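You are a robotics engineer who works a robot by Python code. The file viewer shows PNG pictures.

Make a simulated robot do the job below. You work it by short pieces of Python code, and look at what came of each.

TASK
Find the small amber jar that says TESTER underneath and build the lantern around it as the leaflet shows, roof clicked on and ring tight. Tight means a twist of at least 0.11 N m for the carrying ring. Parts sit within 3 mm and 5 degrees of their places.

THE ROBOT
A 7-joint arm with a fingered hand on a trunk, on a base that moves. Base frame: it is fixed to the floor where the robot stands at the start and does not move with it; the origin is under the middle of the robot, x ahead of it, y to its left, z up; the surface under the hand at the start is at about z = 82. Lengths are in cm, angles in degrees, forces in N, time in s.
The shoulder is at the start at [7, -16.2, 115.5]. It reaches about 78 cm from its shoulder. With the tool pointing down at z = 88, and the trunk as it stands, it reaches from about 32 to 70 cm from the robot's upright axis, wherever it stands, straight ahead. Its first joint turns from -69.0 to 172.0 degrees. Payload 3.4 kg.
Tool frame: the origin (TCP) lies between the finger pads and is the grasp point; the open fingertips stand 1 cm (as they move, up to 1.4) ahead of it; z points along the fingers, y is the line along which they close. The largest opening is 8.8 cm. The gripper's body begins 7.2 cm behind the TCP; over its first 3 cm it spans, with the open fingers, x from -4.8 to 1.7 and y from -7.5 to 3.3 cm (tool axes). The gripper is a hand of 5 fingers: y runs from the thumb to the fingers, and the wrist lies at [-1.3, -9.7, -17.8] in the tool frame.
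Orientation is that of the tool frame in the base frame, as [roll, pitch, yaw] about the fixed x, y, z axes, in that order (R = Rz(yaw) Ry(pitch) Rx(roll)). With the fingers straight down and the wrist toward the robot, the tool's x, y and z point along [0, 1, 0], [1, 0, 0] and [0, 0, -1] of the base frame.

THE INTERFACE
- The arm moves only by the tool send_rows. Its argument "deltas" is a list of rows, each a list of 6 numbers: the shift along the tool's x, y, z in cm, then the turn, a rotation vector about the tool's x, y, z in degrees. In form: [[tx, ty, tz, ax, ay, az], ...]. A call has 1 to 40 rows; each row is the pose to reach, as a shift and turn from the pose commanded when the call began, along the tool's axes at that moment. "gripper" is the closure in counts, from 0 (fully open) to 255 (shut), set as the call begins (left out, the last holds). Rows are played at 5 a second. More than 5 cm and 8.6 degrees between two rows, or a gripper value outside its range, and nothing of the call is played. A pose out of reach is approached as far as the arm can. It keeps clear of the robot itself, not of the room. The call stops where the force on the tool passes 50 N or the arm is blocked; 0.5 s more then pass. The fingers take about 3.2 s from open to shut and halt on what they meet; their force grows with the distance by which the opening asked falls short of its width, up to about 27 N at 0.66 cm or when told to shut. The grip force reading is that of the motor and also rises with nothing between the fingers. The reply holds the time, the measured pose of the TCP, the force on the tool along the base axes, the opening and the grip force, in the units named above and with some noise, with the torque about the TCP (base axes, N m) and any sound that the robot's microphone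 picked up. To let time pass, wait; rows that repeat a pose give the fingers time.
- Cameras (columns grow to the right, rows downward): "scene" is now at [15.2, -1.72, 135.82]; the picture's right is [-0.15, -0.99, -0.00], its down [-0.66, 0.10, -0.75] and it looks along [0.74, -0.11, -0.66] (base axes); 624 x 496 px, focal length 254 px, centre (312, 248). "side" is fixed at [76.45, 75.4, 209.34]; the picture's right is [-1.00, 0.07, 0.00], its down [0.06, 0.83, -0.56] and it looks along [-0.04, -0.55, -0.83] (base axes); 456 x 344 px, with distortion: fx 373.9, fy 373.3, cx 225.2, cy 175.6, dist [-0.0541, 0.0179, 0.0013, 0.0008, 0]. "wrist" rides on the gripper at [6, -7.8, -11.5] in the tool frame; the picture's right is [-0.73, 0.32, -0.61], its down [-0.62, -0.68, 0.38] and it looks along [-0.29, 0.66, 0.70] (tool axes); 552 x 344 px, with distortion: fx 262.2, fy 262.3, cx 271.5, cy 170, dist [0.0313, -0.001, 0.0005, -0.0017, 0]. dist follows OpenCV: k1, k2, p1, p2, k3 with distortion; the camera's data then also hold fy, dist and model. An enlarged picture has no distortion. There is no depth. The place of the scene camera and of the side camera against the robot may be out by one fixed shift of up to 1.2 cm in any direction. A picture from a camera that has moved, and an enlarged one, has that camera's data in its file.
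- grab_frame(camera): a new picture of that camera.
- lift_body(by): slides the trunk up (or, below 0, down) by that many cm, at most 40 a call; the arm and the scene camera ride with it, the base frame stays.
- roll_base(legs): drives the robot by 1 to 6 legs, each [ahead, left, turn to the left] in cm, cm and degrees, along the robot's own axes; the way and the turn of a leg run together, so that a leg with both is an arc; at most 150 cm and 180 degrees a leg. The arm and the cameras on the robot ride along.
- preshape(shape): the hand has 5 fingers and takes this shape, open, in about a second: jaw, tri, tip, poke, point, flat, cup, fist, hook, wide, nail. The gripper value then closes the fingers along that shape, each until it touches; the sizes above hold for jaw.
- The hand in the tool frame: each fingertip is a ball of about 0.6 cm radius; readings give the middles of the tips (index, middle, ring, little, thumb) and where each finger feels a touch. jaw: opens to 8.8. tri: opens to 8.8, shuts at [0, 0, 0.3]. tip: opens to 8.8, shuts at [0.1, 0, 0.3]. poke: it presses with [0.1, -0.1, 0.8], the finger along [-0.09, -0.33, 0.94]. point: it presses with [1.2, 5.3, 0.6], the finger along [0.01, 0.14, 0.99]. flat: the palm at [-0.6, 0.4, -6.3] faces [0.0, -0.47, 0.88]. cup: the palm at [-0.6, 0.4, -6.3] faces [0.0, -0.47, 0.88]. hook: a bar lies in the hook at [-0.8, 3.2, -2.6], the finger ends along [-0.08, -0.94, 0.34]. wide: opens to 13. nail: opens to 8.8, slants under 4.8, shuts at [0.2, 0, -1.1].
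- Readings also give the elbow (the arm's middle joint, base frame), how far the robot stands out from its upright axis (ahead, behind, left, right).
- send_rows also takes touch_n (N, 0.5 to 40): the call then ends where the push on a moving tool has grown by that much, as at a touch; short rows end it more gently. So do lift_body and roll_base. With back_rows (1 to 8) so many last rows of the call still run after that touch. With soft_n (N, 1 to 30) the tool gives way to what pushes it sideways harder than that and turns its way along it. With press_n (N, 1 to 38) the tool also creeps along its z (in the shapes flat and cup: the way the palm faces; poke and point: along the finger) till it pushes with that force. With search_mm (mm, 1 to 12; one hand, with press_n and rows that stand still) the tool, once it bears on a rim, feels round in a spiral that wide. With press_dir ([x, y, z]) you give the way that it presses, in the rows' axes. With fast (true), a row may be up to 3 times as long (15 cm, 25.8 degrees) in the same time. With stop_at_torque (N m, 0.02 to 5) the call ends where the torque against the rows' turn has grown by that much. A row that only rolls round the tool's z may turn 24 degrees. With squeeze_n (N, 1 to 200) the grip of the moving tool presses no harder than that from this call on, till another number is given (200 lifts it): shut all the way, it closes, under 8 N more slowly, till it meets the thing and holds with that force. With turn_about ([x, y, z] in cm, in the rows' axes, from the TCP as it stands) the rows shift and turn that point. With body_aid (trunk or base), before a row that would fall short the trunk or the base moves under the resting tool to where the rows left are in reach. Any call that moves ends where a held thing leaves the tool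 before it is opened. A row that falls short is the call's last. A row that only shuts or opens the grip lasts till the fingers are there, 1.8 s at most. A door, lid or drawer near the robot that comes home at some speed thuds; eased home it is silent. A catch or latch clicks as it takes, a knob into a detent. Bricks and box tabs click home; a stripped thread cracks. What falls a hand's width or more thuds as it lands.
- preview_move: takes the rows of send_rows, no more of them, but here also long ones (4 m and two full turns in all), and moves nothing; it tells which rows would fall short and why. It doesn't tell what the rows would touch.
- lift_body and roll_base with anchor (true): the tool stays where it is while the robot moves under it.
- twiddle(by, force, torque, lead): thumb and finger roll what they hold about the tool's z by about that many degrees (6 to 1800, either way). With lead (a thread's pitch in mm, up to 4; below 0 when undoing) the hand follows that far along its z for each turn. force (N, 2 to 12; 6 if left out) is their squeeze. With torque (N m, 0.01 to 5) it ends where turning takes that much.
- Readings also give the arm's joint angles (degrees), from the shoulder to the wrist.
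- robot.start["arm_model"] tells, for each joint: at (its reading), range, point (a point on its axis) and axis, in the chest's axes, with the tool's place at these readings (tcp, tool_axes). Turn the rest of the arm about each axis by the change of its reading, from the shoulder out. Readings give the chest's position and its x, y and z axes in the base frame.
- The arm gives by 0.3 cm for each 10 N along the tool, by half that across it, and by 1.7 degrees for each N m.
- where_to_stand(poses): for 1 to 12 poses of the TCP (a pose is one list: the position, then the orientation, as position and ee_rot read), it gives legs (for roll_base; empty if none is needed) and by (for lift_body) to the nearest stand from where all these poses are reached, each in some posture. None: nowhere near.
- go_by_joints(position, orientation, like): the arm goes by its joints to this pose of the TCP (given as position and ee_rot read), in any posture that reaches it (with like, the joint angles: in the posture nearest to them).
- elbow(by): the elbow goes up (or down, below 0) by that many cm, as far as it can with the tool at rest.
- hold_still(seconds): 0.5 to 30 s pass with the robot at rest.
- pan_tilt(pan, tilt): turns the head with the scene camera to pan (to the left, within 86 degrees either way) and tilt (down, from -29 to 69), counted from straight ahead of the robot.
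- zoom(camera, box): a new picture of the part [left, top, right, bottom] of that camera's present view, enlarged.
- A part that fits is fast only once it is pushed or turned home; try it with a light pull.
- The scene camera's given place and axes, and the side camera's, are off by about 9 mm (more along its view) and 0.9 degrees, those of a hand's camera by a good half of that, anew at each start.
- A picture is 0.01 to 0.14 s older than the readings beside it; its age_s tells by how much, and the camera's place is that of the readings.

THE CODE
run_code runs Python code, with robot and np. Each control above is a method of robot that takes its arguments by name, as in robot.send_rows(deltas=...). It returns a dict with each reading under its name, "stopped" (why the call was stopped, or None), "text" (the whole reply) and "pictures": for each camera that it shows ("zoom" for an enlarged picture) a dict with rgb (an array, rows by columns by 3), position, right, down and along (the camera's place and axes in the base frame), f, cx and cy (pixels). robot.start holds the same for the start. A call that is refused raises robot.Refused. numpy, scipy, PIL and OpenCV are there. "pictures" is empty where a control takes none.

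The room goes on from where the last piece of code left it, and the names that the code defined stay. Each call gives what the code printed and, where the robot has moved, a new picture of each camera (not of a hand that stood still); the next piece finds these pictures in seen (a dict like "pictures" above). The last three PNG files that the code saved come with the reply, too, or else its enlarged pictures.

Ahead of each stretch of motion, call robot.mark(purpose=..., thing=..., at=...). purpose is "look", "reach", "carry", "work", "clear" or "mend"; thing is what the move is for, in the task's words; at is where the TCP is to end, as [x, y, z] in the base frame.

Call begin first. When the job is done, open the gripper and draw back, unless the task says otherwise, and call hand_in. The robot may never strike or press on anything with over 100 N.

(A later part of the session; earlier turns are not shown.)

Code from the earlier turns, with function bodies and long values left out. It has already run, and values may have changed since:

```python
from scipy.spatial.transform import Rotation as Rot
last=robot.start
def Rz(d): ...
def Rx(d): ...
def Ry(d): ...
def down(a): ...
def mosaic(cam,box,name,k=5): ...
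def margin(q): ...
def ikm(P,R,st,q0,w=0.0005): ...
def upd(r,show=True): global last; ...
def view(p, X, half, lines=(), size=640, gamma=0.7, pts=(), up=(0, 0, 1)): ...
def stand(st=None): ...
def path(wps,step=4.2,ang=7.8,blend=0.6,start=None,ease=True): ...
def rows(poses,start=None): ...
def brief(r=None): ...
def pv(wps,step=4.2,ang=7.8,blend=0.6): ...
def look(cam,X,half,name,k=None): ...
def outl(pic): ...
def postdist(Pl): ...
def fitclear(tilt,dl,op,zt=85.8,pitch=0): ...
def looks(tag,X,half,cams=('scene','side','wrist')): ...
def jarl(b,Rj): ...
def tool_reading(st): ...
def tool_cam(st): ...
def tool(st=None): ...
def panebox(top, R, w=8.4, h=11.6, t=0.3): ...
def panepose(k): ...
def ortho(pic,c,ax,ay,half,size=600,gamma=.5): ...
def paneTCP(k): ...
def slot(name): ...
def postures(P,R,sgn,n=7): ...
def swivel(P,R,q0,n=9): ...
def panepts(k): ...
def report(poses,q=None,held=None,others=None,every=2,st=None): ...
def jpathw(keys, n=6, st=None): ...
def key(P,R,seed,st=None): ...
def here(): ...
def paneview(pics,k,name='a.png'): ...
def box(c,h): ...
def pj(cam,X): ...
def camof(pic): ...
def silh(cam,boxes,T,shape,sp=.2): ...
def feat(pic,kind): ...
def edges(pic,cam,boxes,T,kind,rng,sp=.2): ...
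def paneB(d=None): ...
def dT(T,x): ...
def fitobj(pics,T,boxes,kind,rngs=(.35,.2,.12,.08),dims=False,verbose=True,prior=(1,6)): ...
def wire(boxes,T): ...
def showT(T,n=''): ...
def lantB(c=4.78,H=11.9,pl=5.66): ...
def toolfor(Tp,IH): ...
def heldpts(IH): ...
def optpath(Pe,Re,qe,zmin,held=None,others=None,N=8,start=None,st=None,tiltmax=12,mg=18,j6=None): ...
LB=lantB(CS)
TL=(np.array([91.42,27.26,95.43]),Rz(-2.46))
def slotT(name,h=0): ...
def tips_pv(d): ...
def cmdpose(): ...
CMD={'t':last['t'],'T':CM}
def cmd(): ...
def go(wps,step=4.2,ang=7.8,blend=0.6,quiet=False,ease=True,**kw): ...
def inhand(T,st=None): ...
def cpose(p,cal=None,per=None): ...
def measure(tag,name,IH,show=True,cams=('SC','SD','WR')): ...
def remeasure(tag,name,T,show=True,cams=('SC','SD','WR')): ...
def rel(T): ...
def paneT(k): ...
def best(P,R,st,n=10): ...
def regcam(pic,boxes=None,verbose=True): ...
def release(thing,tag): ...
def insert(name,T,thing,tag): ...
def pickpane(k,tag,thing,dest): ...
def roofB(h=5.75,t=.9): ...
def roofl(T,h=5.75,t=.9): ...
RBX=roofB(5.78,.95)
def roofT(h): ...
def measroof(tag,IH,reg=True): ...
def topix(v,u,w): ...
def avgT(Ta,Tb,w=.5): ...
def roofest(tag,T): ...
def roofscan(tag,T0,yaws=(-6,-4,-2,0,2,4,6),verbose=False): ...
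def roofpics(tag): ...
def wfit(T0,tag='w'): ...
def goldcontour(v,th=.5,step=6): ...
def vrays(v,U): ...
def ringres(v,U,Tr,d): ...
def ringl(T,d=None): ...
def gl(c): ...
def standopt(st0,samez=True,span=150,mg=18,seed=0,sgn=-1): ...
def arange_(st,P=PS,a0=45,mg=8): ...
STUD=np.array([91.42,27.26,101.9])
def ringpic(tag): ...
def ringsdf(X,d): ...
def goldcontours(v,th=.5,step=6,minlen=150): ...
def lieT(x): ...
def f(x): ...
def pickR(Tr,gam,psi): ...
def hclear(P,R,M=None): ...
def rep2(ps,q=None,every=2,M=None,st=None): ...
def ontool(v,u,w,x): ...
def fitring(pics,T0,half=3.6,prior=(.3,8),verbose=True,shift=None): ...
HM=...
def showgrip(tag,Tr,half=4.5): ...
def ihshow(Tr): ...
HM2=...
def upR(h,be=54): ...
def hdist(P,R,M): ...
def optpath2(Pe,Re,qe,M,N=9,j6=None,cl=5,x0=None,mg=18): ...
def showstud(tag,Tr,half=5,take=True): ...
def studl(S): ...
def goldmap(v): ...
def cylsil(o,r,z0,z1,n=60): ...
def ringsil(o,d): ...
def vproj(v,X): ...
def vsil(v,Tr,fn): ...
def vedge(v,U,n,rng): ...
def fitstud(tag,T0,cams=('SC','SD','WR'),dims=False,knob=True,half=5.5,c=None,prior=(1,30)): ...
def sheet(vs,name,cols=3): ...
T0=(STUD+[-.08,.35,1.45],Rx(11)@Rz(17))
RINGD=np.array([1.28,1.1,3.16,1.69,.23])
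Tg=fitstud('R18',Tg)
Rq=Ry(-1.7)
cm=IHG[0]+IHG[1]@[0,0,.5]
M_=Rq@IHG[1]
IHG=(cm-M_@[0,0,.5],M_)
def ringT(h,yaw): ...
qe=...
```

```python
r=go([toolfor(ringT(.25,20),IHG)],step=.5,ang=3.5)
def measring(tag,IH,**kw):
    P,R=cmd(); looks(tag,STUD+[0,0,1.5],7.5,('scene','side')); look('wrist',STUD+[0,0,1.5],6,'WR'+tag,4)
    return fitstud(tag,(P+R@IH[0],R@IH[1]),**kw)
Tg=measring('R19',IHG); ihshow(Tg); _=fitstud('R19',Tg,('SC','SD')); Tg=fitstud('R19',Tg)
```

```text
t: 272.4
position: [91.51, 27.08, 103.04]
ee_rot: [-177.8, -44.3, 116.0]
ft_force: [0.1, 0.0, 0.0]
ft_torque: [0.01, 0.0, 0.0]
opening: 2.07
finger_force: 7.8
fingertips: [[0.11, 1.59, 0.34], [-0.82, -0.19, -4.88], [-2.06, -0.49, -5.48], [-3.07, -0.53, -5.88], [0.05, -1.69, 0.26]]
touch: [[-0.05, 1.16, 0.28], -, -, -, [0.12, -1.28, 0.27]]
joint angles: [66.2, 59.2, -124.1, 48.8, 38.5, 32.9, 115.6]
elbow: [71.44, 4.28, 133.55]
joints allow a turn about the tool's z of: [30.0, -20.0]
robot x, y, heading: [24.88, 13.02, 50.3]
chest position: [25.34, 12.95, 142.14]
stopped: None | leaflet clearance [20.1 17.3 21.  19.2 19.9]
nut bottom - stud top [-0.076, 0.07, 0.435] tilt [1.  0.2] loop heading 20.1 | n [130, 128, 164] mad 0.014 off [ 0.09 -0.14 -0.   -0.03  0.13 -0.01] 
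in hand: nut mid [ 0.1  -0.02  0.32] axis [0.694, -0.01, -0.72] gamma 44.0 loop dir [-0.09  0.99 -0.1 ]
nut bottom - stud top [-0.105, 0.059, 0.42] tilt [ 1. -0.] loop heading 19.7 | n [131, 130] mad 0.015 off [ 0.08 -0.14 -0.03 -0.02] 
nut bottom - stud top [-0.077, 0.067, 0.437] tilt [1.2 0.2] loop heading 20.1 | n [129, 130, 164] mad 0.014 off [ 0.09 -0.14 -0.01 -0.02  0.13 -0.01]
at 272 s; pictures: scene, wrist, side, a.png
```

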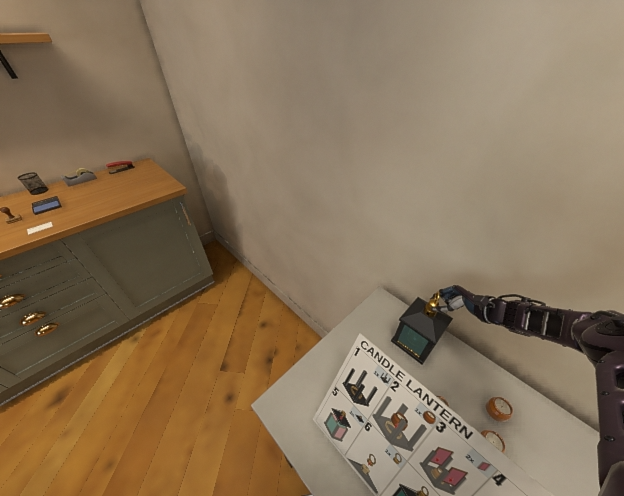

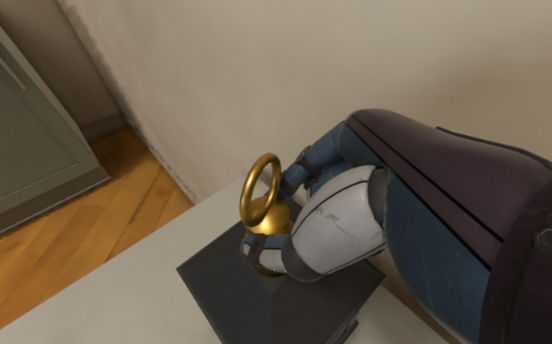

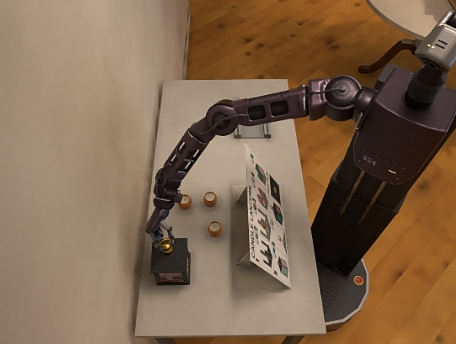

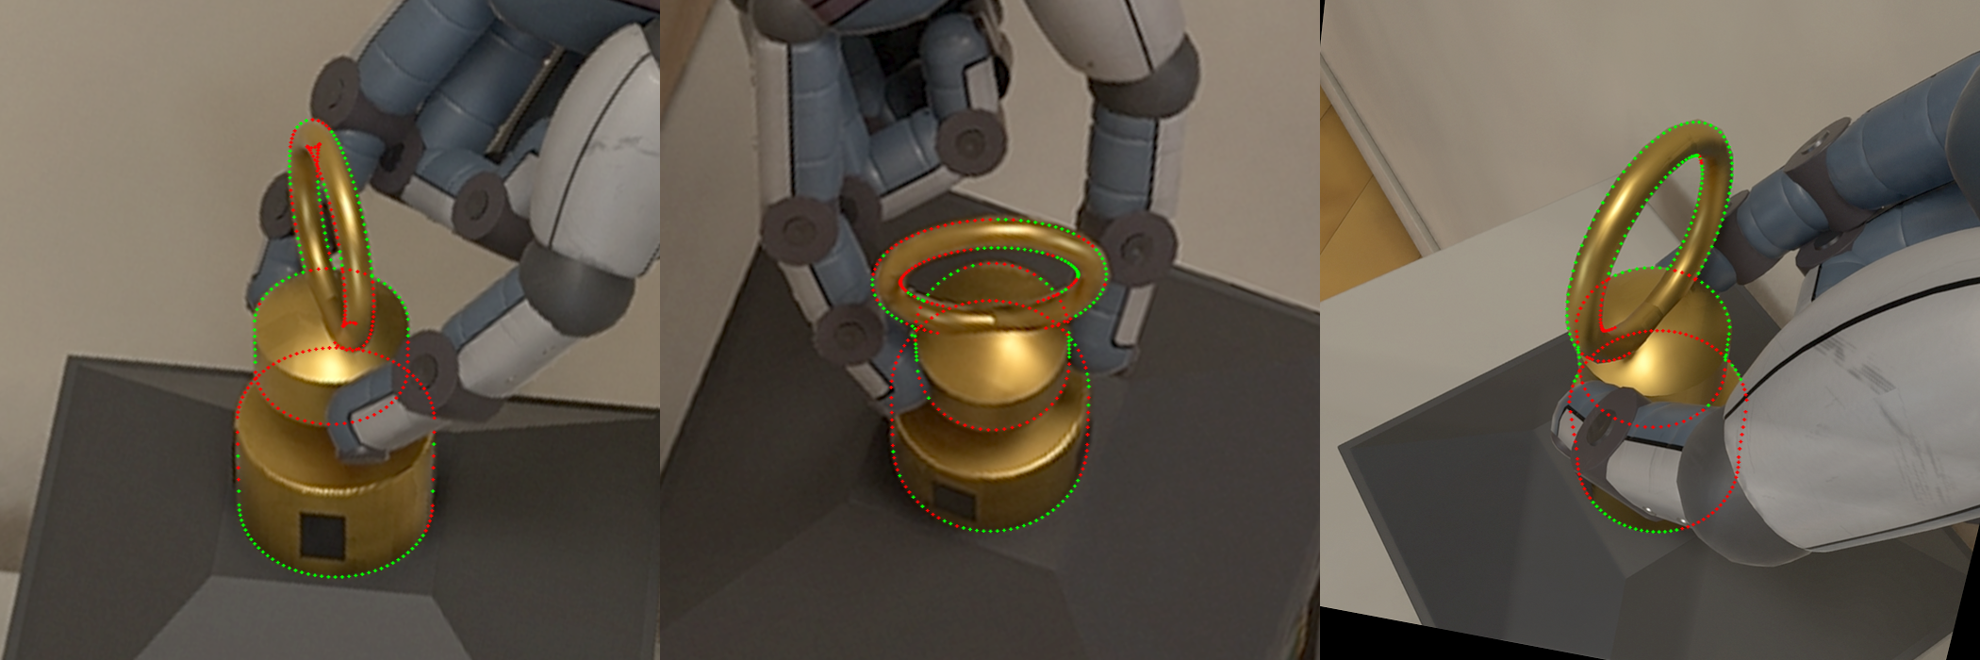

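```python
IHG=rel(Tg)
r=go([toolfor(ringT(.25,20),IHG),toolfor(ringT(-.65,20),IHG)],step=.1,ang=.6,blend=.1,ease=False,touch_n=2)
Tg=measring('R20',IHG); ihshow(Tg)
```

```text
t: 275.3
position: [91.48, 27.07, 102.05]
ee_rot: [-179.1, -44.0, 116.9]
ft_force: [0.8, 0.7, -0.6]
ft_torque: [-0.01, -0.06, 0.0]
opening: 2.04
finger_force: 8.4
fingertips: [[0.08, 1.66, 0.36], [-0.82, -0.19, -4.88], [-2.06, -0.49, -5.48], [-3.07, -0.53, -5.88], [0.0, -1.68, 0.22]]
touch: [[-0.01, 1.31, 0.35], -, -, -, [0.1, -1.31, 0.37]]
joint angles: [63.4, 58.2, -122.1, 46.8, 39.9, 33.7, 113.3]
elbow: [71.07, 4.58, 132.64]
joints allow a turn about the tool's z of: [30.0, -10.0]
robot x, y, heading: [24.88, 13.02, 50.3]
chest position: [25.37, 12.98, 142.13]
stopped in row 12: the force on the tool changed by as much as was asked; the commanded pose now lies on the row's line, as far along as the tool got
stopped: stopped in row 12: the force on the tool changed by as much as was asked; the commanded pose now lies on the row's line, as far along as the tool got | leaflet clearance [19.2 16.5 20.5 18.6 20.1]
nut bottom - stud top [-0.022, 0.008, -0.484] tilt [0.8 0. ] loop heading 19.8 | n [120, 116, 160] mad 0.012 off [ 0.08 -0.14 -0.02 -0.03  0.02  0.09] 
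in hand: nut mid [0.09 0.03 0.21] axis [0.69, 0.0, -0.723] gamma 43.7 loop dir [-0.1   0.99 -0.09]
at 275 s; pictures: scene, wrist, side, a.png
```

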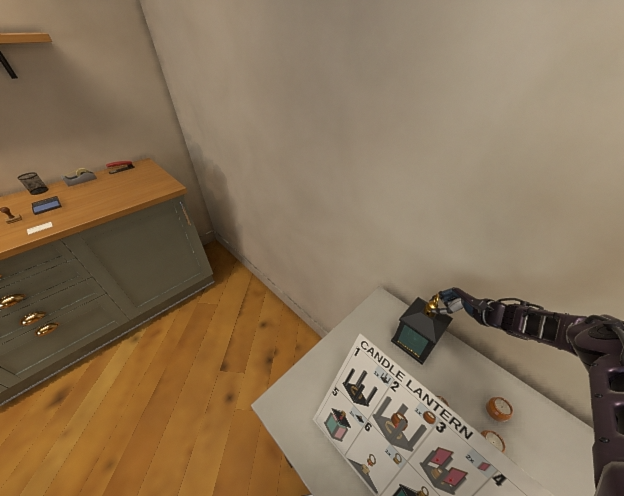

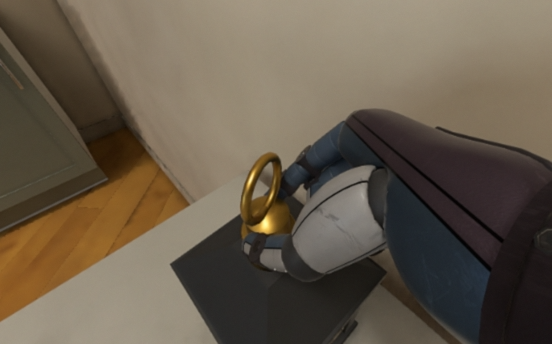

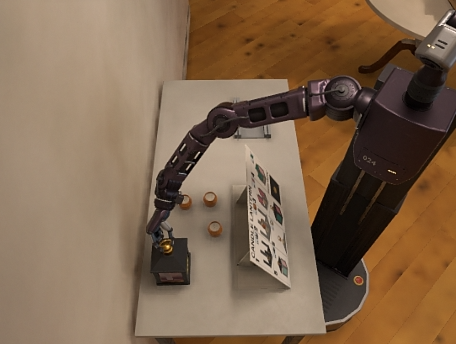

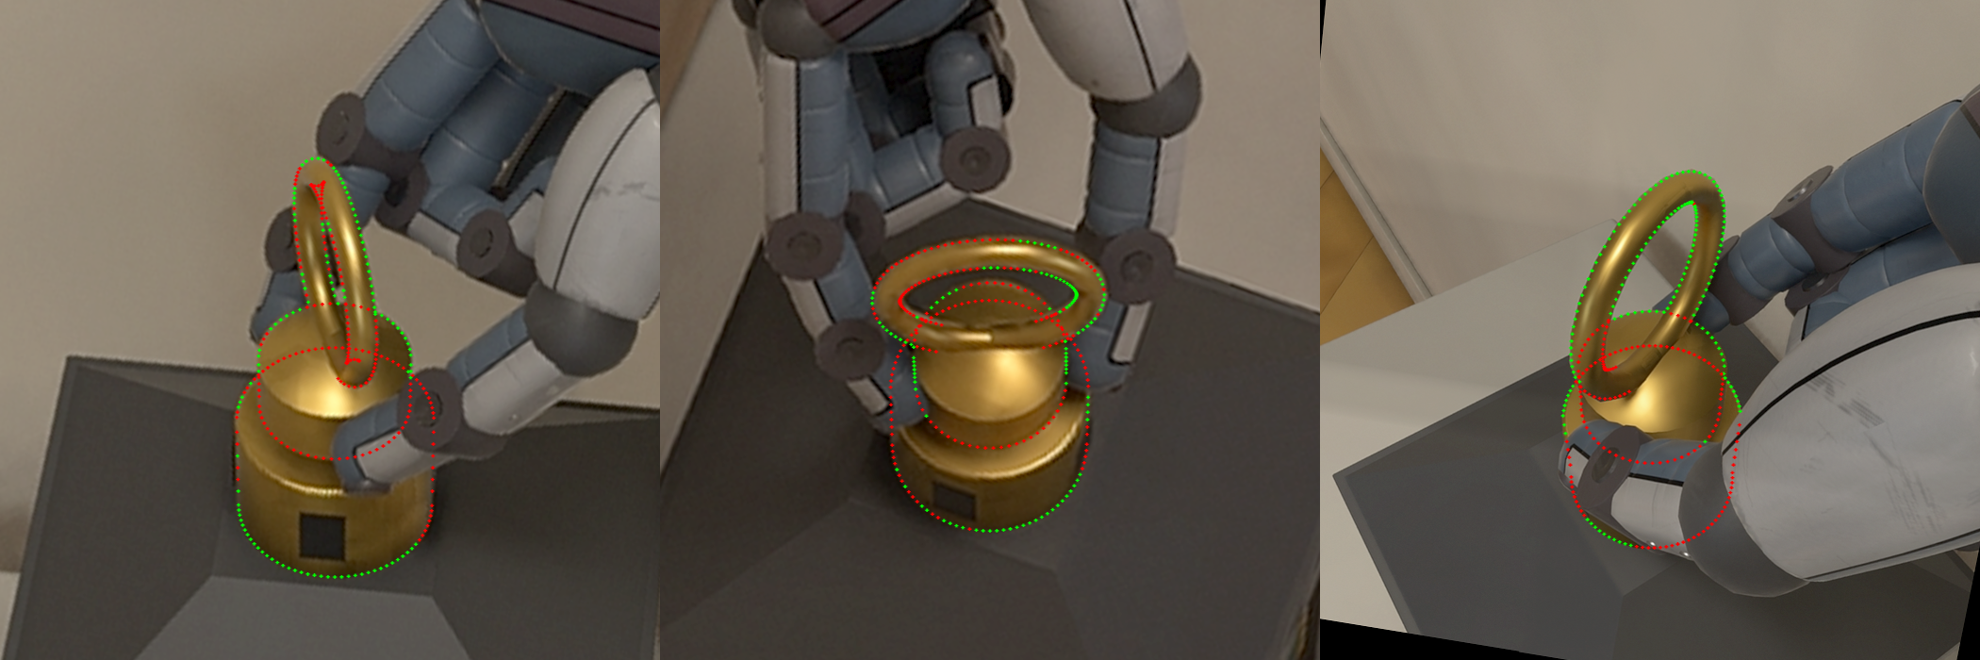

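```python
IHG=rel(Tg)
W=[toolfor(ringT(-.58,18),IHG),toolfor(ringT(-.62,6),IHG)]
robot.mark(purpose='work',thing='carrying ring',at=W[-1][0].round(1).tolist())
ps=path(W,.1,2.5,.1,cmd(),False); ps=ps+[ps[-1]]*2
r=upd(robot.send_rows(deltas=rows(ps,cmd())),False); CMD.update(t=last['t'],T=ps[-1]); brief()
Tg=measring('R21',IHG); ihshow(Tg)
```

```text
t: 276.9
position: [91.29, 27.19, 102.06]
ee_rot: [179.8, -43.9, 103.8]
ft_force: [1.3, 2.4, 1.5]
mean force: [0.39, 1.91, 0.84]
ft_torque: [-0.02, 0.0, 0.03]
opening: 2.05
finger_force: 8.1
fingertips: [[0.07, 1.73, 0.32], [-0.82, -0.19, -4.88], [-2.06, -0.49, -5.48], [-3.07, -0.53, -5.88], [0.13, -1.67, 0.23]]
touch: [[0.01, 1.25, 0.2], -, -, -, [0.11, -1.3, 0.18]]
joint angles: [52.0, 65.6, -97.9, 64.0, 59.9, 11.9, 87.4]
elbow: [70.66, 0.14, 132.43]
joints allow a turn about the tool's z of: [100.0, -40.0]
robot x, y, heading: [24.88, 13.02, 50.3]
chest position: [25.33, 12.98, 142.14]
stopped: None | leaflet clearance [18.9 14.3 16.6 16.8 19.6]
nut bottom - stud top [0.041, 0.022, -0.55] tilt [ 0.4 -0.3] loop heading 8.2 | n [126, 102, 164] mad 0.011 off [ 0.08 -0.13  0.   -0.04  0.14  0.06] 
in hand: nut mid [-0.08  0.19  0.15] axis [0.688, 0.009, -0.725] gamma 43.5 loop dir [-0.07  1.   -0.06]
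at 277 s; pictures: scene, wrist, side, a.png
```

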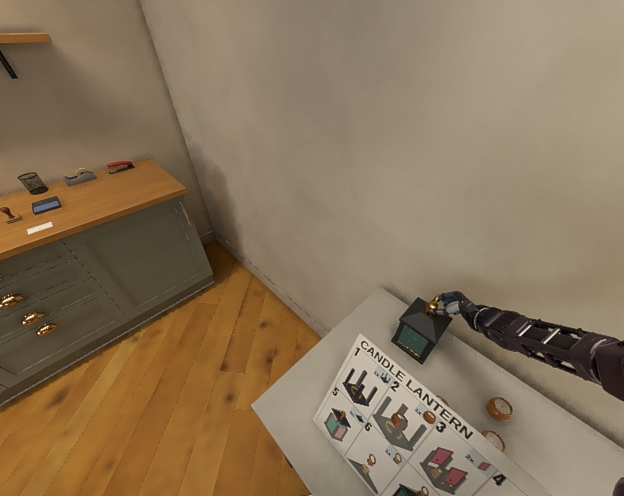

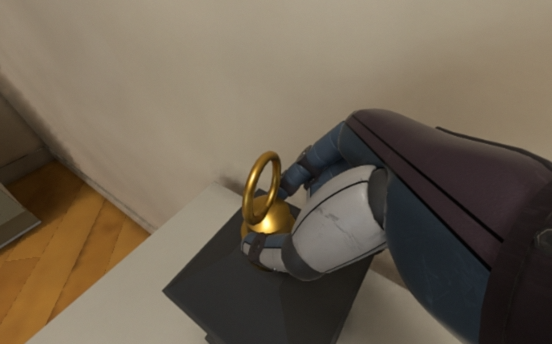

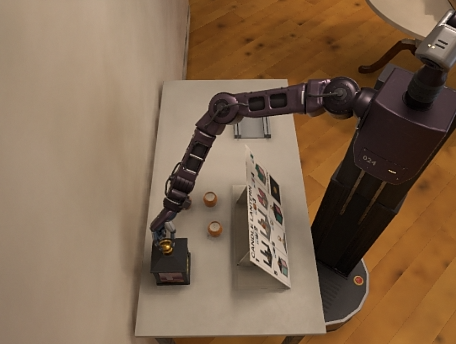

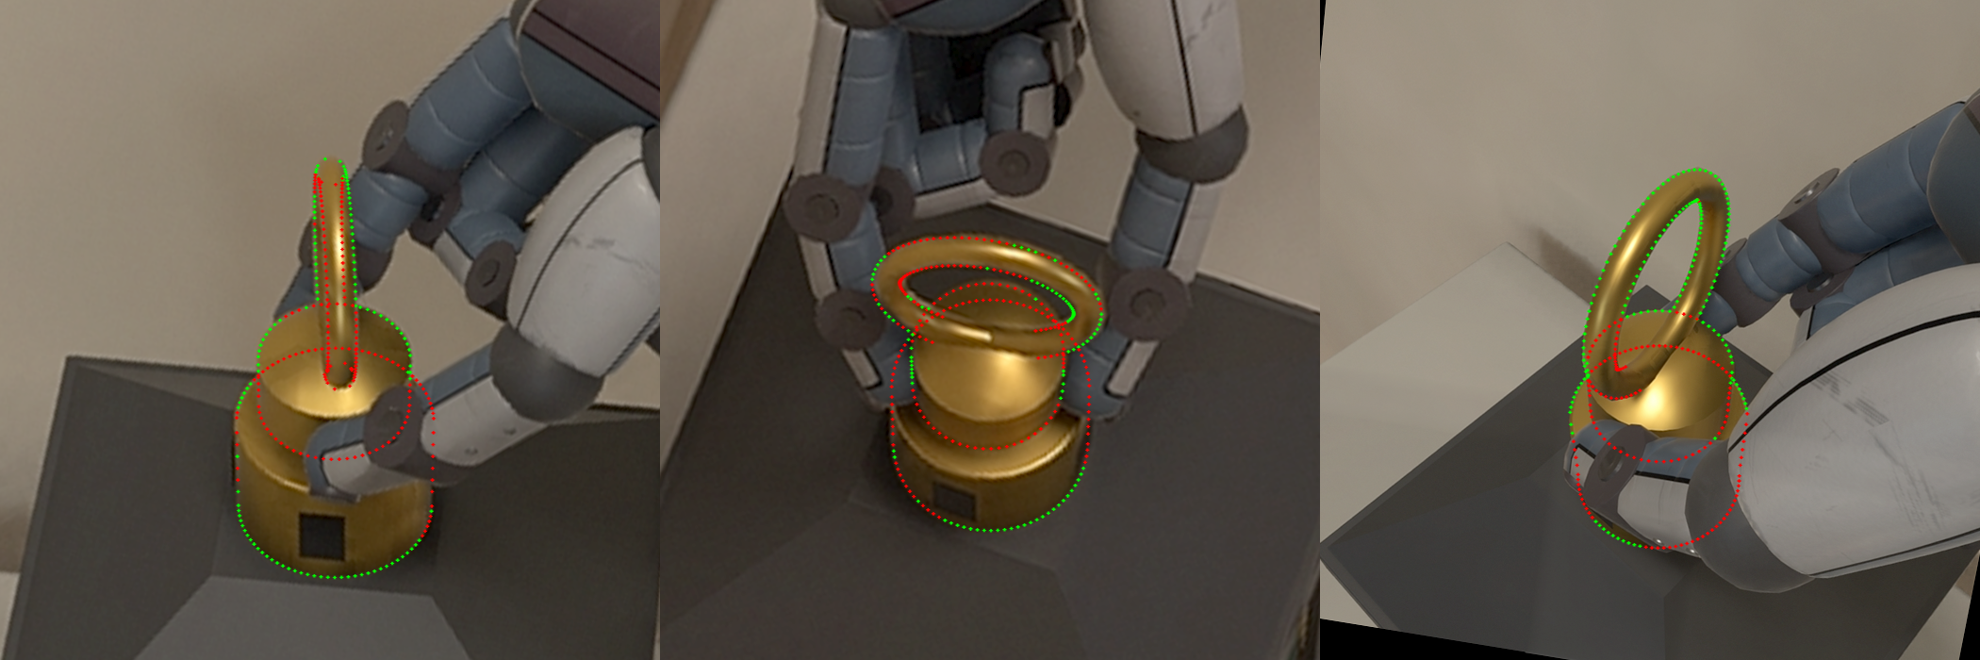

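```python
PLp=STUD+[0,0,-.52+4.85+.2]
print(arange_(stand(),PLp,45,6))
P,R=cmd()
def ringclear(P,R,Tr,M):
    X=(P+M[:,:3]@R.T-Tr[0])@Tr[1]; d=ringsdf(X,RINGD)-M[:,3]; Y=P+M[:,:3]@R.T-STUD
    k=np.hypot(np.maximum(np.hypot(Y[:,0],Y[:,1])-1.7,0),np.maximum(Y[:,2]+.9,0))-M[:,3]
    return 'ring %.1f(%d) knob %.1f'%(d.min(),d.argmin(),k.min())
def dense(M,links):
    return np.vstack([M]+[M[i]*(1-t)+M[j]*t for i,j in links for t in(.25,.5,.75)])
HM3=HM.copy(); HM3[[0,1],1]+=.35; HM3[[4,5],1]-=.35; HM3=dense(np.vstack([HM3,[-.7,-.3,-3.9,.6]]),[(0,1),(1,2),(4,5),(5,20),(9,10),(9,21)])
xh=-np.array([*R[:2,0],0]); xh/=np.linalg.norm(xh)
W=[(P+xh*.5+[0,0,2.5],R),(PLp+xh*.3+[0,0,1.2],down(20)@Ry(18)),(PLp+[0,0,1.0],down(50)),(PLp,down(92))]
ps=path(W,2,8.2,.6,(P,R),True); q=np.array(last['joint angles'])
for i,(p,r_) in enumerate(ps):
    q,e=ikm(p,r_,stand(),q,.003); print(i,p.round(1),q.round(),'e%.1f m%d'%(e,margin(q)),ringclear(p,r_,Tg,HM3))
pv(W+[(PLp,down(30)),(PLp,down(-35))])
```

```text
[(105, [64, 48, -79, 24, 130, -69, -94]), (-35, [81, 48, -114, 69, 59, -74, 121])]
0 [ 91.5  26.9 102.9] [ 53.  67. -98.  66.  60.  11.  88.] e0.0 m45 ring 0.8(0) knob 1.5
1 [ 91.5  26.7 104.5] [ 56.  69. -99.  70.  58.   6.  87.] e0.0 m47 ring 0.3(0) knob 2.9
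2 [ 91.5  26.7 105.6] [  63.   71. -103.   74.   57.   -2.   85.] e0.0 m44 ring 0.5(0) knob 3.9
3 [ 91.5  26.8 106.5] [  69.   71. -105.   78.   57.  -11.   79.] e0.0 m41 ring 0.8(0) knob 4.8
4 [ 91.5  26.9 107.3] [  73.   71. -107.   80.   58.  -19.   73.] e0.0 m40 ring 1.3(0) knob 5.5
5 [ 91.5  27.  107.6] [  76.   70. -109.   80.   61.  -21.   64.] e0.0 m37 ring 1.5(0) knob 5.8
6 [ 91.5  27.1 107.5] [  78.   69. -111.   79.   67.  -21.   52.] e0.0 m35 ring 1.6(0) knob 5.7
7 [ 91.4  27.2 107.5] [  80.   68. -113.   78.   73.  -21.   39.] e0.0 m34 ring 1.6(0) knob 5.7
8 [ 91.4  27.2 107.4] [  81.   68. -114.   76.   79.  -21.   26.] e0.0 m33 ring 1.7(0) knob 5.6
9 [ 91.4  27.3 107.3] [  79.   67. -111.   74.   90.  -22.    8.] e0.0 m35 ring 1.7(0) knob 5.5
10 [ 91.4  27.3 107.2] [  73.   67. -103.   70.  104.  -25.  -16.] e0.0 m43 ring 1.8(4) knob 5.4
11 [ 91.4  27.3 107. ] [ 68.  66. -95.  65. 116. -30. -36.] e0.0 m45 ring 1.8(4) knob 5.2
12 [ 91.4  27.3 106.8] [ 65.  64. -90.  60. 123. -37. -52.] e0.0 m39 ring 1.9(4) knob 5.0
13 [ 91.4  27.3 106.6] [ 63.  61. -86.  53. 128. -45. -65.] e0.0 m32 ring 1.8(9) knob 4.8
14 [ 91.4  27.3 106.5] [ 63.  59. -84.  48. 130. -50. -72.] e0.0 m27 ring 1.7(9) knob 4.7
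15 [ 91.4  27.3 106.4] [ 63.  58. -83.  45. 130. -52. -75.] e0.0 m25 ring 1.7(9) knob 4.6
32 rows: every row is in reach
fingertips at the last pose, as now bent (base frame): [[92.9, 26.2, 106.1], [91.0, 26.7, 111.3], [90.0, 25.7, 111.9], [89.3, 24.9, 112.3], [90.2, 28.2, 106.2]]
at 277 s; pictures: scene, wrist, side
```

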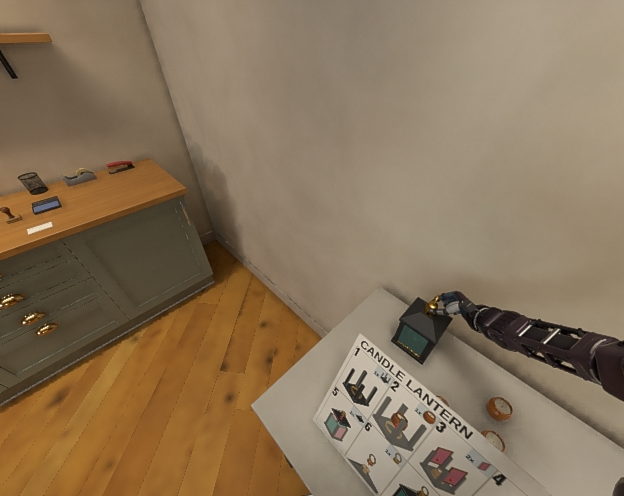

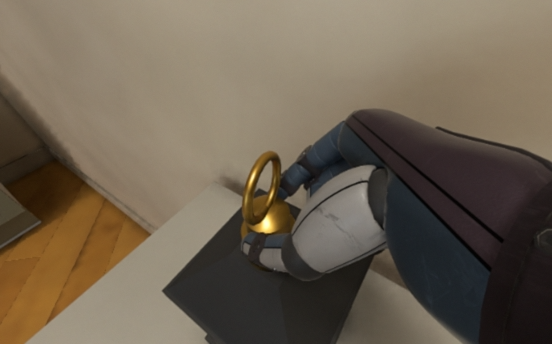

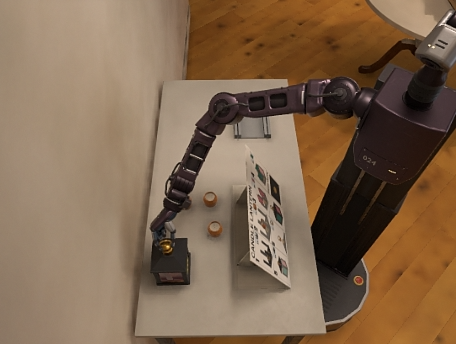

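```python
robot.mark(purpose='reach',thing='carrying ring',at=PLp.round(1).tolist())
W=[(P+xh*1.1+[0,0,2.3],R),(PLp+xh*.5+[0,0,1.2],down(20)@Ry(18)),(PLp+[0,0,1.0],down(50)),(PLp,down(96))]
ps=[(P,R)]*2+path(W,2,8.0,.6,(P,R),True)
def play(ps,quiet=False,**kw):
    r=upd(robot.send_rows(deltas=rows(ps,cmd()),**kw),False)
    if r['stopped'] is None and not({'press_n','soft_n','body_aid'}&set(kw)): CMD.update(t=last['t'],T=ps[-1])
    if not quiet: brief()
    return r
r=play(ps,gripper=108)
def measfree(tag,T0,**kw):
    looks(tag,STUD+[0,0,1.5],8.5,('scene','side')); look('wrist',STUD+[0,0,2.5],6.5,'WR'+tag,4)
    return fitstud(tag,T0,c=STUD+[0,0,2],**kw)
Tg=measfree('R22',ringT(-.52,8))
```

```text
t: 281.9
position: [91.3, 27.19, 106.46]
ee_rot: [-179.9, 0.0, -174.1]
ft_force: [-0.3, -1.0, -0.6]
ft_torque: [-0.02, 0.01, -0.04]
opening: 5.04
finger_force: 0.1
fingertips: [[-0.03, 3.16, 0.25], [-0.72, -0.27, -3.91], [-2.12, -0.53, -4.74], [-3.09, -0.72, -5.15], [0.04, -3.24, 0.32]]
joint angles: [65.3, 56.5, -87.8, 42.1, 134.8, -55.1, -81.1]
elbow: [71.73, 6.24, 134.02]
joints allow a turn about the tool's z of: [30.0, -10.0]
robot x, y, heading: [24.88, 13.02, 50.3]
chest position: [25.4, 13.03, 142.04]
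stopped: None | leaflet clearance [20.8 21.4 22.7 20.3 24.3]
nut bottom - stud top [0.025, 0.019, -0.521] tilt [0.2 0.1] loop heading 7.7 | n [142, 68, 194] mad 0.009 off [ 0.1  -0.13  0.02 -0.05  0.04  0.01]
at 282 s; pictures: scene, wrist, side, a.png
```

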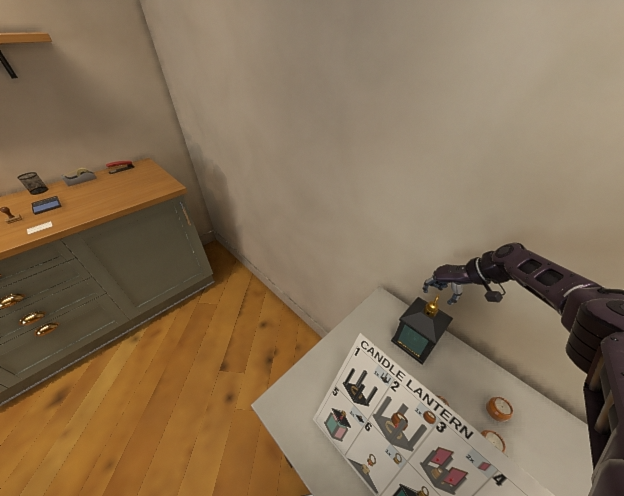

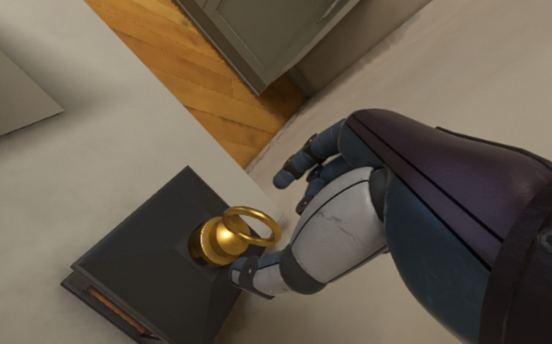

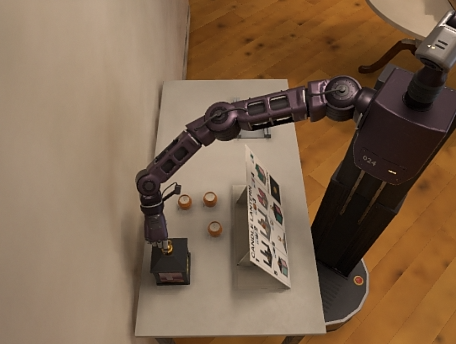

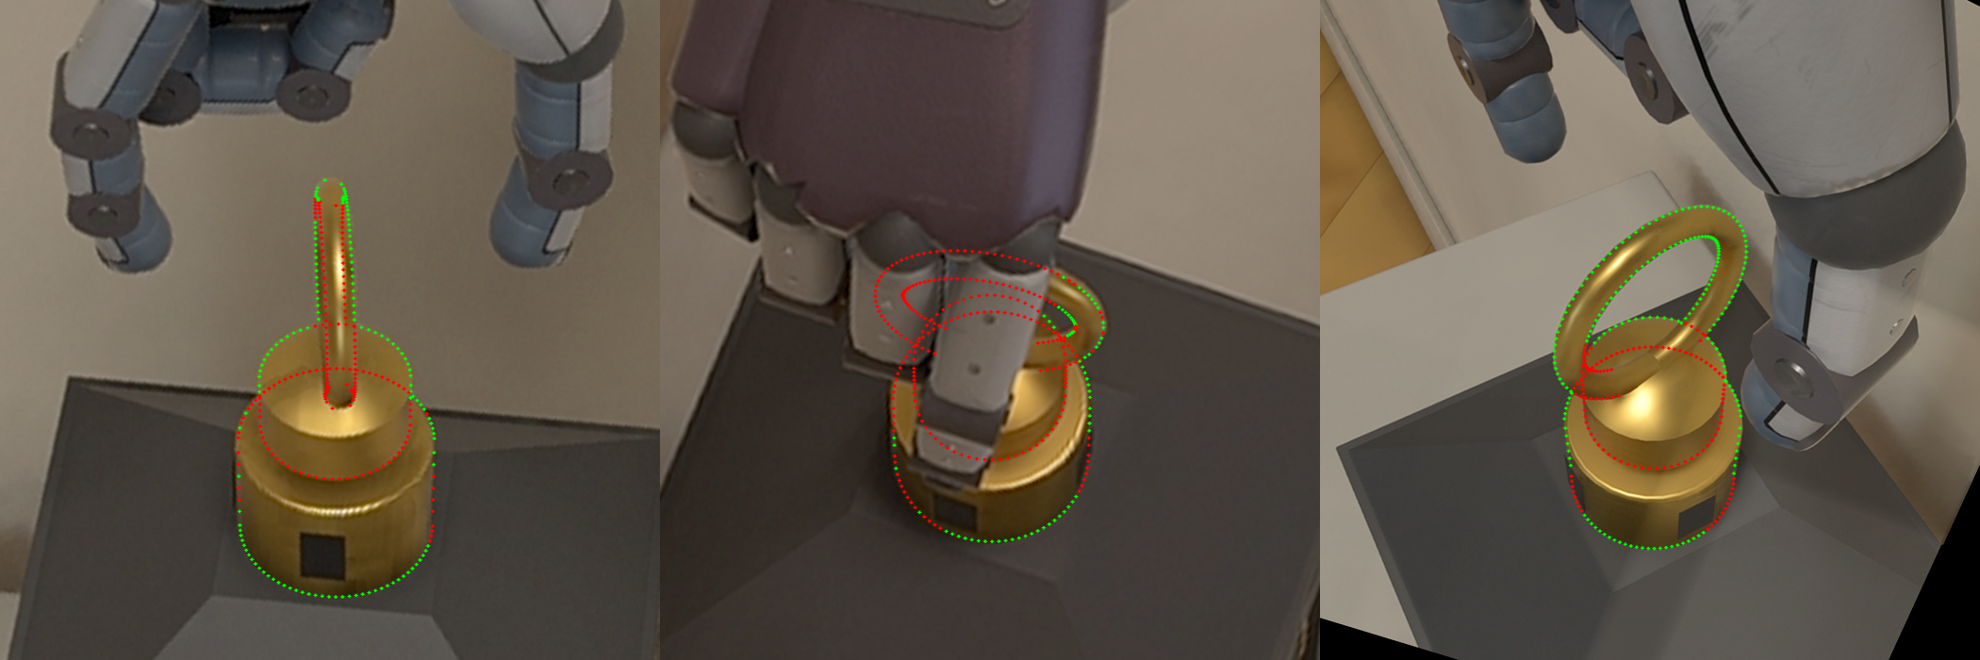

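```python
P,R=cmd()
robot.mark(purpose='work',thing='carrying ring',at=PLp.round(1).tolist())
Pn=P+[.08,0.02,-.05]
r=play([(Pn,R)]*2,gripper=255)
Tg=measfree('R23',Tg)
```

```text
t: 285.4
position: [91.51, 27.26, 106.2]
ee_rot: [-179.9, -0.2, -174.2]
ft_force: [-1.1, -1.0, -0.5]
ft_torque: [-0.01, -0.03, 0.02]
opening: 0.1
finger_force: 8.5
fingertips: [[0.12, 0.44, 0.26], [-0.65, -0.28, -4.8], [-2.1, -0.53, -5.31], [-3.11, -0.55, -5.82], [-0.02, -0.69, 0.23]]
touch: [[0.08, 0.13, 0.04], -, -, -, [-0.04, -0.28, 0.05]]
joint angles: [65.2, 56.0, -87.7, 41.2, 134.7, -55.3, -81.2]
elbow: [71.95, 6.7, 133.81]
joints allow a turn about the tool's z of: [30.0, -10.0]
robot x, y, heading: [24.88, 13.02, 50.3]
chest position: [25.47, 12.9, 142.07]
stopped: None | leaflet clearance [20.7 21.3 22.8 20.4 24.4]
nut bottom - stud top [-0.013, 0.006, -0.486] tilt [0.9 0. ] loop heading 6.6 | n [146, 81, 123] mad 0.011 off [ 0.08 -0.13  0.01 -0.05 -0.11  0.11]
at 285 s; pictures: scene, wrist, side, a.png
```

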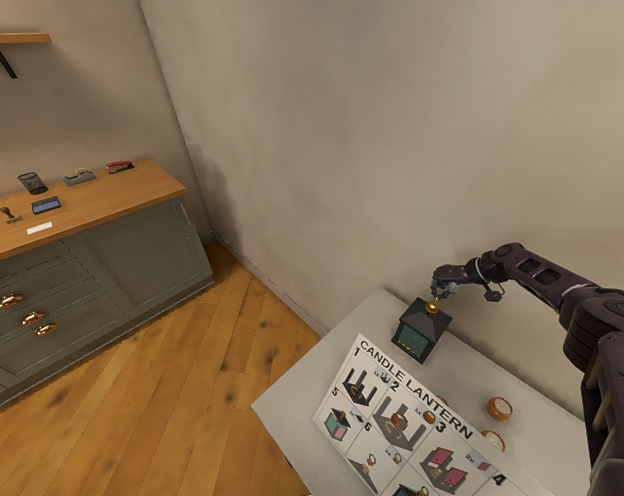

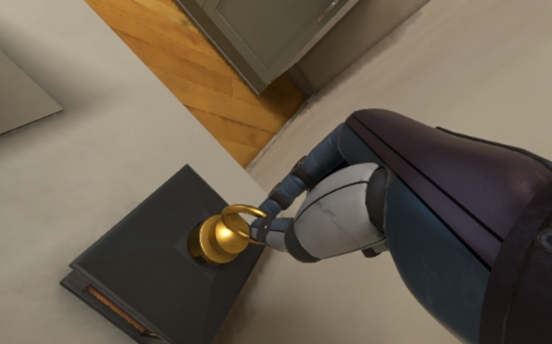

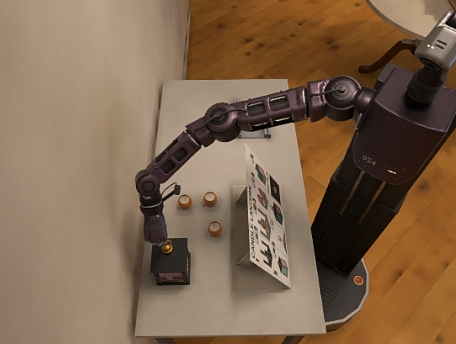

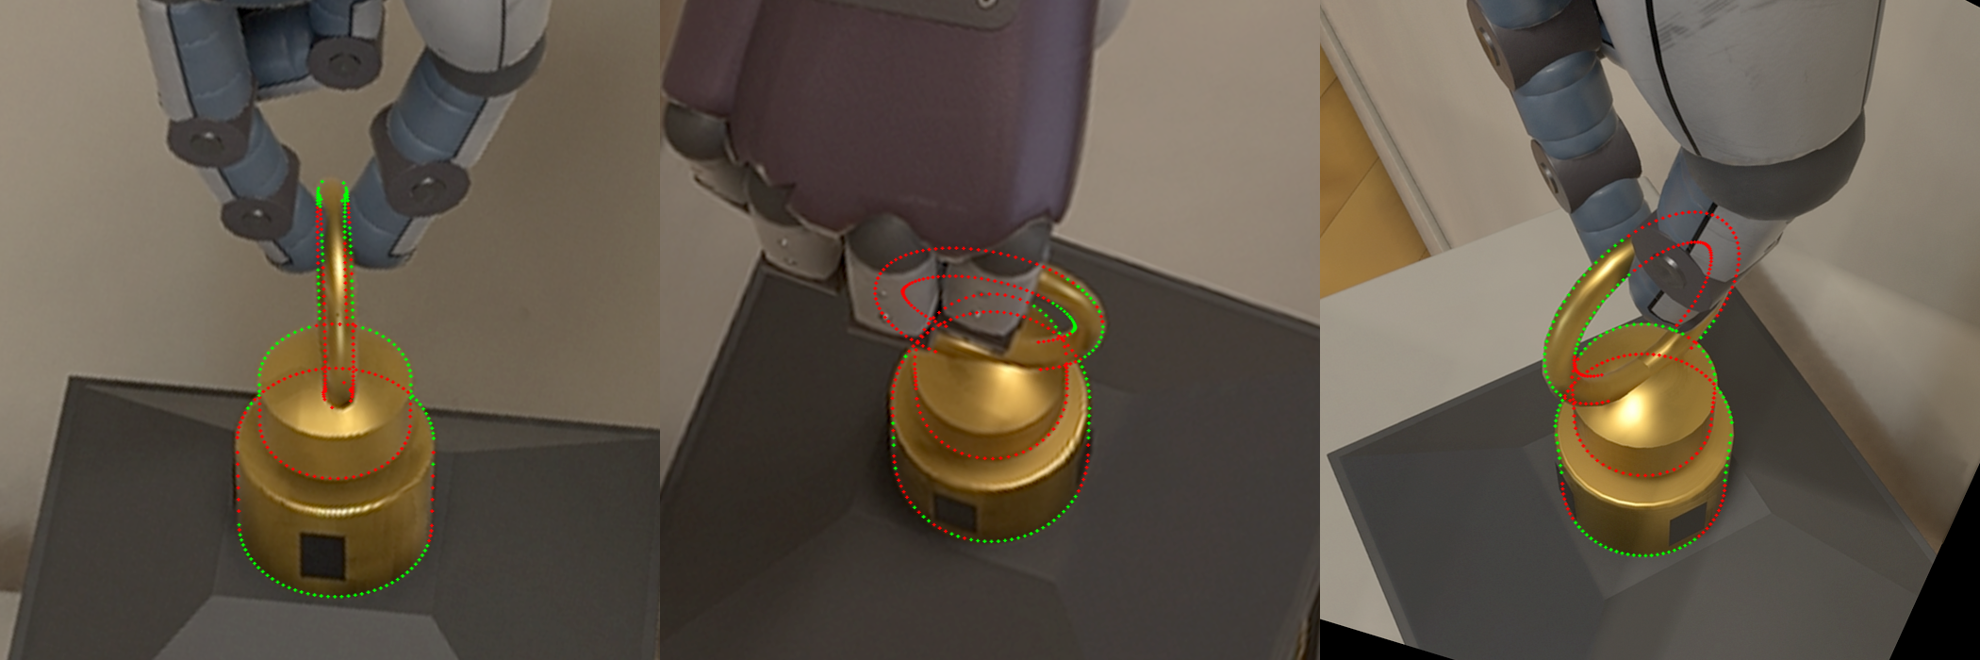

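```python
def spin(P,R,deg,dz=0,per=13,piv=(0,-.08,0)):
    n=int(np.ceil(abs(deg)/per*1.15)); s=np.linspace(0,1,n+1)[1:]; s=.7*s+.3*(1-np.cos(np.pi*s))/2; piv=np.array(piv)
    return [(P+R@piv-R@Rz(deg*t)@piv+[0,0,dz*t],R@Rz(deg*t)) for t in s]
P,R=cmd(); PA,RA=P.copy(),R.copy()
ps=spin(P-[0,0,.08],R,125,-.08); ps+=[ps[-1]]*2
r=play(ps,stop_at_torque=0.09)
Tg=measfree('R24',ringT(-.55,6.6-123))
```

```text
t: 288.4
position: [91.57, 27.13, 106.32]
ee_rot: [-180.0, -0.2, 61.0]
ft_force: [1.2, 0.6, -0.5]
mean force: [0.03, -0.81, 0.53]
ft_torque: [0.01, 0.01, 0.04]
opening: 0.15
finger_force: 8.0
fingertips: [[0.12, 0.44, 0.26], [-0.64, -0.11, -4.91], [-2.09, -0.38, -5.53], [-3.13, -0.5, -5.98], [0.06, -0.51, 0.15]]
touch: [[0.04, 0.2, 0.01], -, -, -, [0.26, -0.15, 0.04]]
joint angles: [78.9, 51.0, -110.3, 72.2, 53.8, -73.0, 117.1]
elbow: [72.43, 10.09, 136.82]
joints allow a turn about the tool's z of: [40.0, -70.0]
robot x, y, heading: [24.88, 13.02, 50.3]
chest position: [25.48, 12.96, 142.24]
heard: pop
stopped: None | leaflet clearance [23.7 17.5 18.3 20.1 19.2]
nut bottom - stud top [-0.001, 0.03, -0.392] tilt [1.2 0.9] loop heading -110.5 | n [165, 43, 106] mad 0.010 off [ 0.02 -0.25 -0.21 -0.07 -0.01 -0.05]
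at 288 s; pictures: scene, wrist, side, a.png
```

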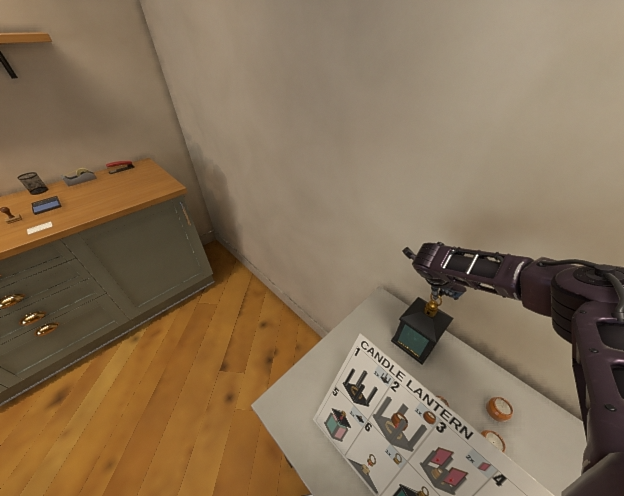

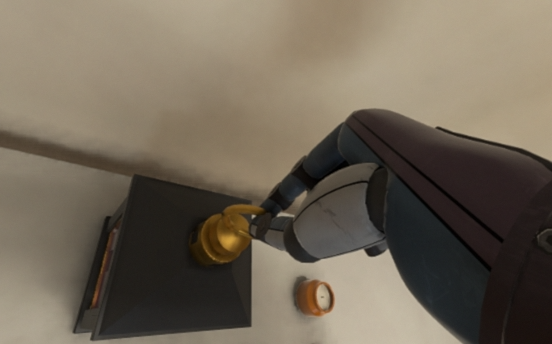

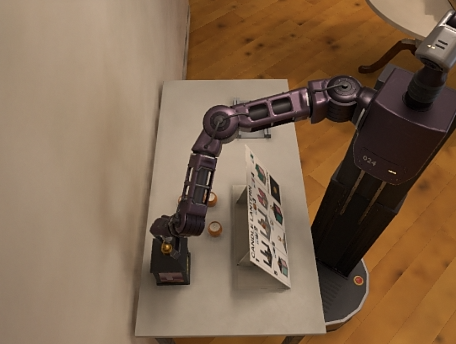

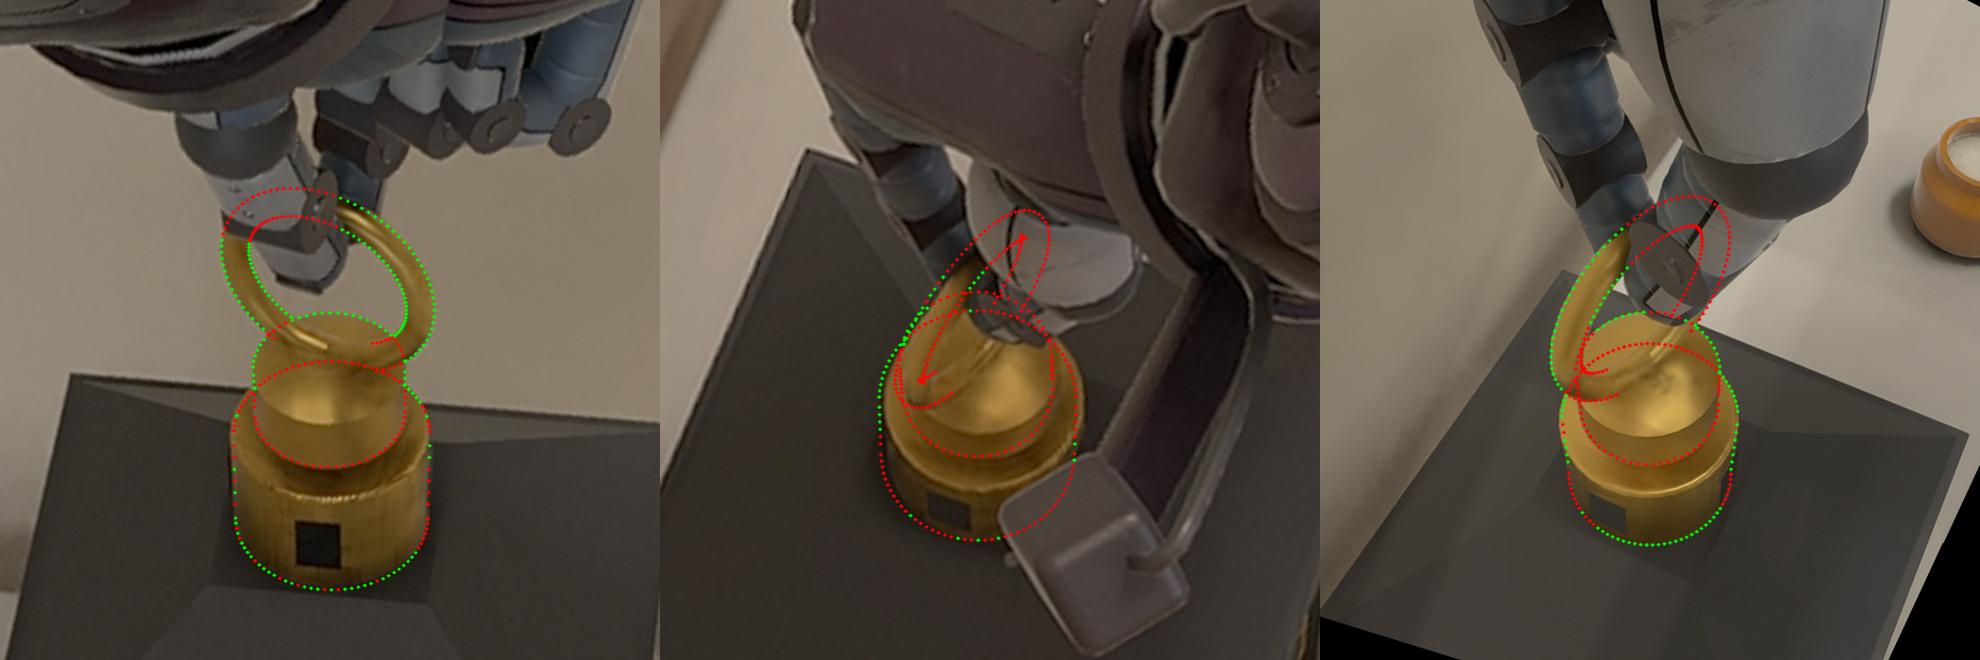

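```python
looks('57',TL[0]-[0,0,1],14,('scene','side')); mosaic('wrist',[60,150,280,344],'WR57',3)
for p in('SC57','SD57','SCR18','SDR18'): regcam(p)
for tg in('56','R18','57'):
    Tx=fitobj(['SC'+tg,'SD'+tg],roofT(-.7),RBX,'dark',(.3,.2,.12,.08),verbose=False); print(tg,(TL[1].T@(Tx[0]-TL[0])).round(3),np.degrees(Rot.from_matrix(TL[1].T@Tx[1]).as_rotvec()))
sheet([view(p,TL[0]-[0,0,1],13,roofl(roofT(-.72),5.78,.95)[:6]+[(l,(0,255,255)) for l in wire(LB[::5],TL)],900,.5) for p in('SCR18','SC57','SDR18','SD57')],'a.png',2)
```

```text
reg SC57 159 [-0.07  0.04 -0.   -0.01  0.03  0.01] mad 0.31
 reg SD57 67 [ 0.   -0.04 -0.   -0.04  0.   -0.  ] mad 0.17
 reg SCR18 135 [-0.08  0.03  0.   -0.01  0.04  0.01] mad 0.29
 reg SDR18 73 [ 0.   -0.02 -0.01 -0.02  0.01 -0.01] mad 0.28
56 [-0.04 -0.06 -0.71] [ 0.22 -0.11  0.01]
R18 [-0.03 -0.04 -0.69] [ 0.47 -0.03  0.16]
57 [-0.01 -0.05 -0.48] [ 0.06  0.75 -0.1 ]
at 288 s; pictures: a.png
```

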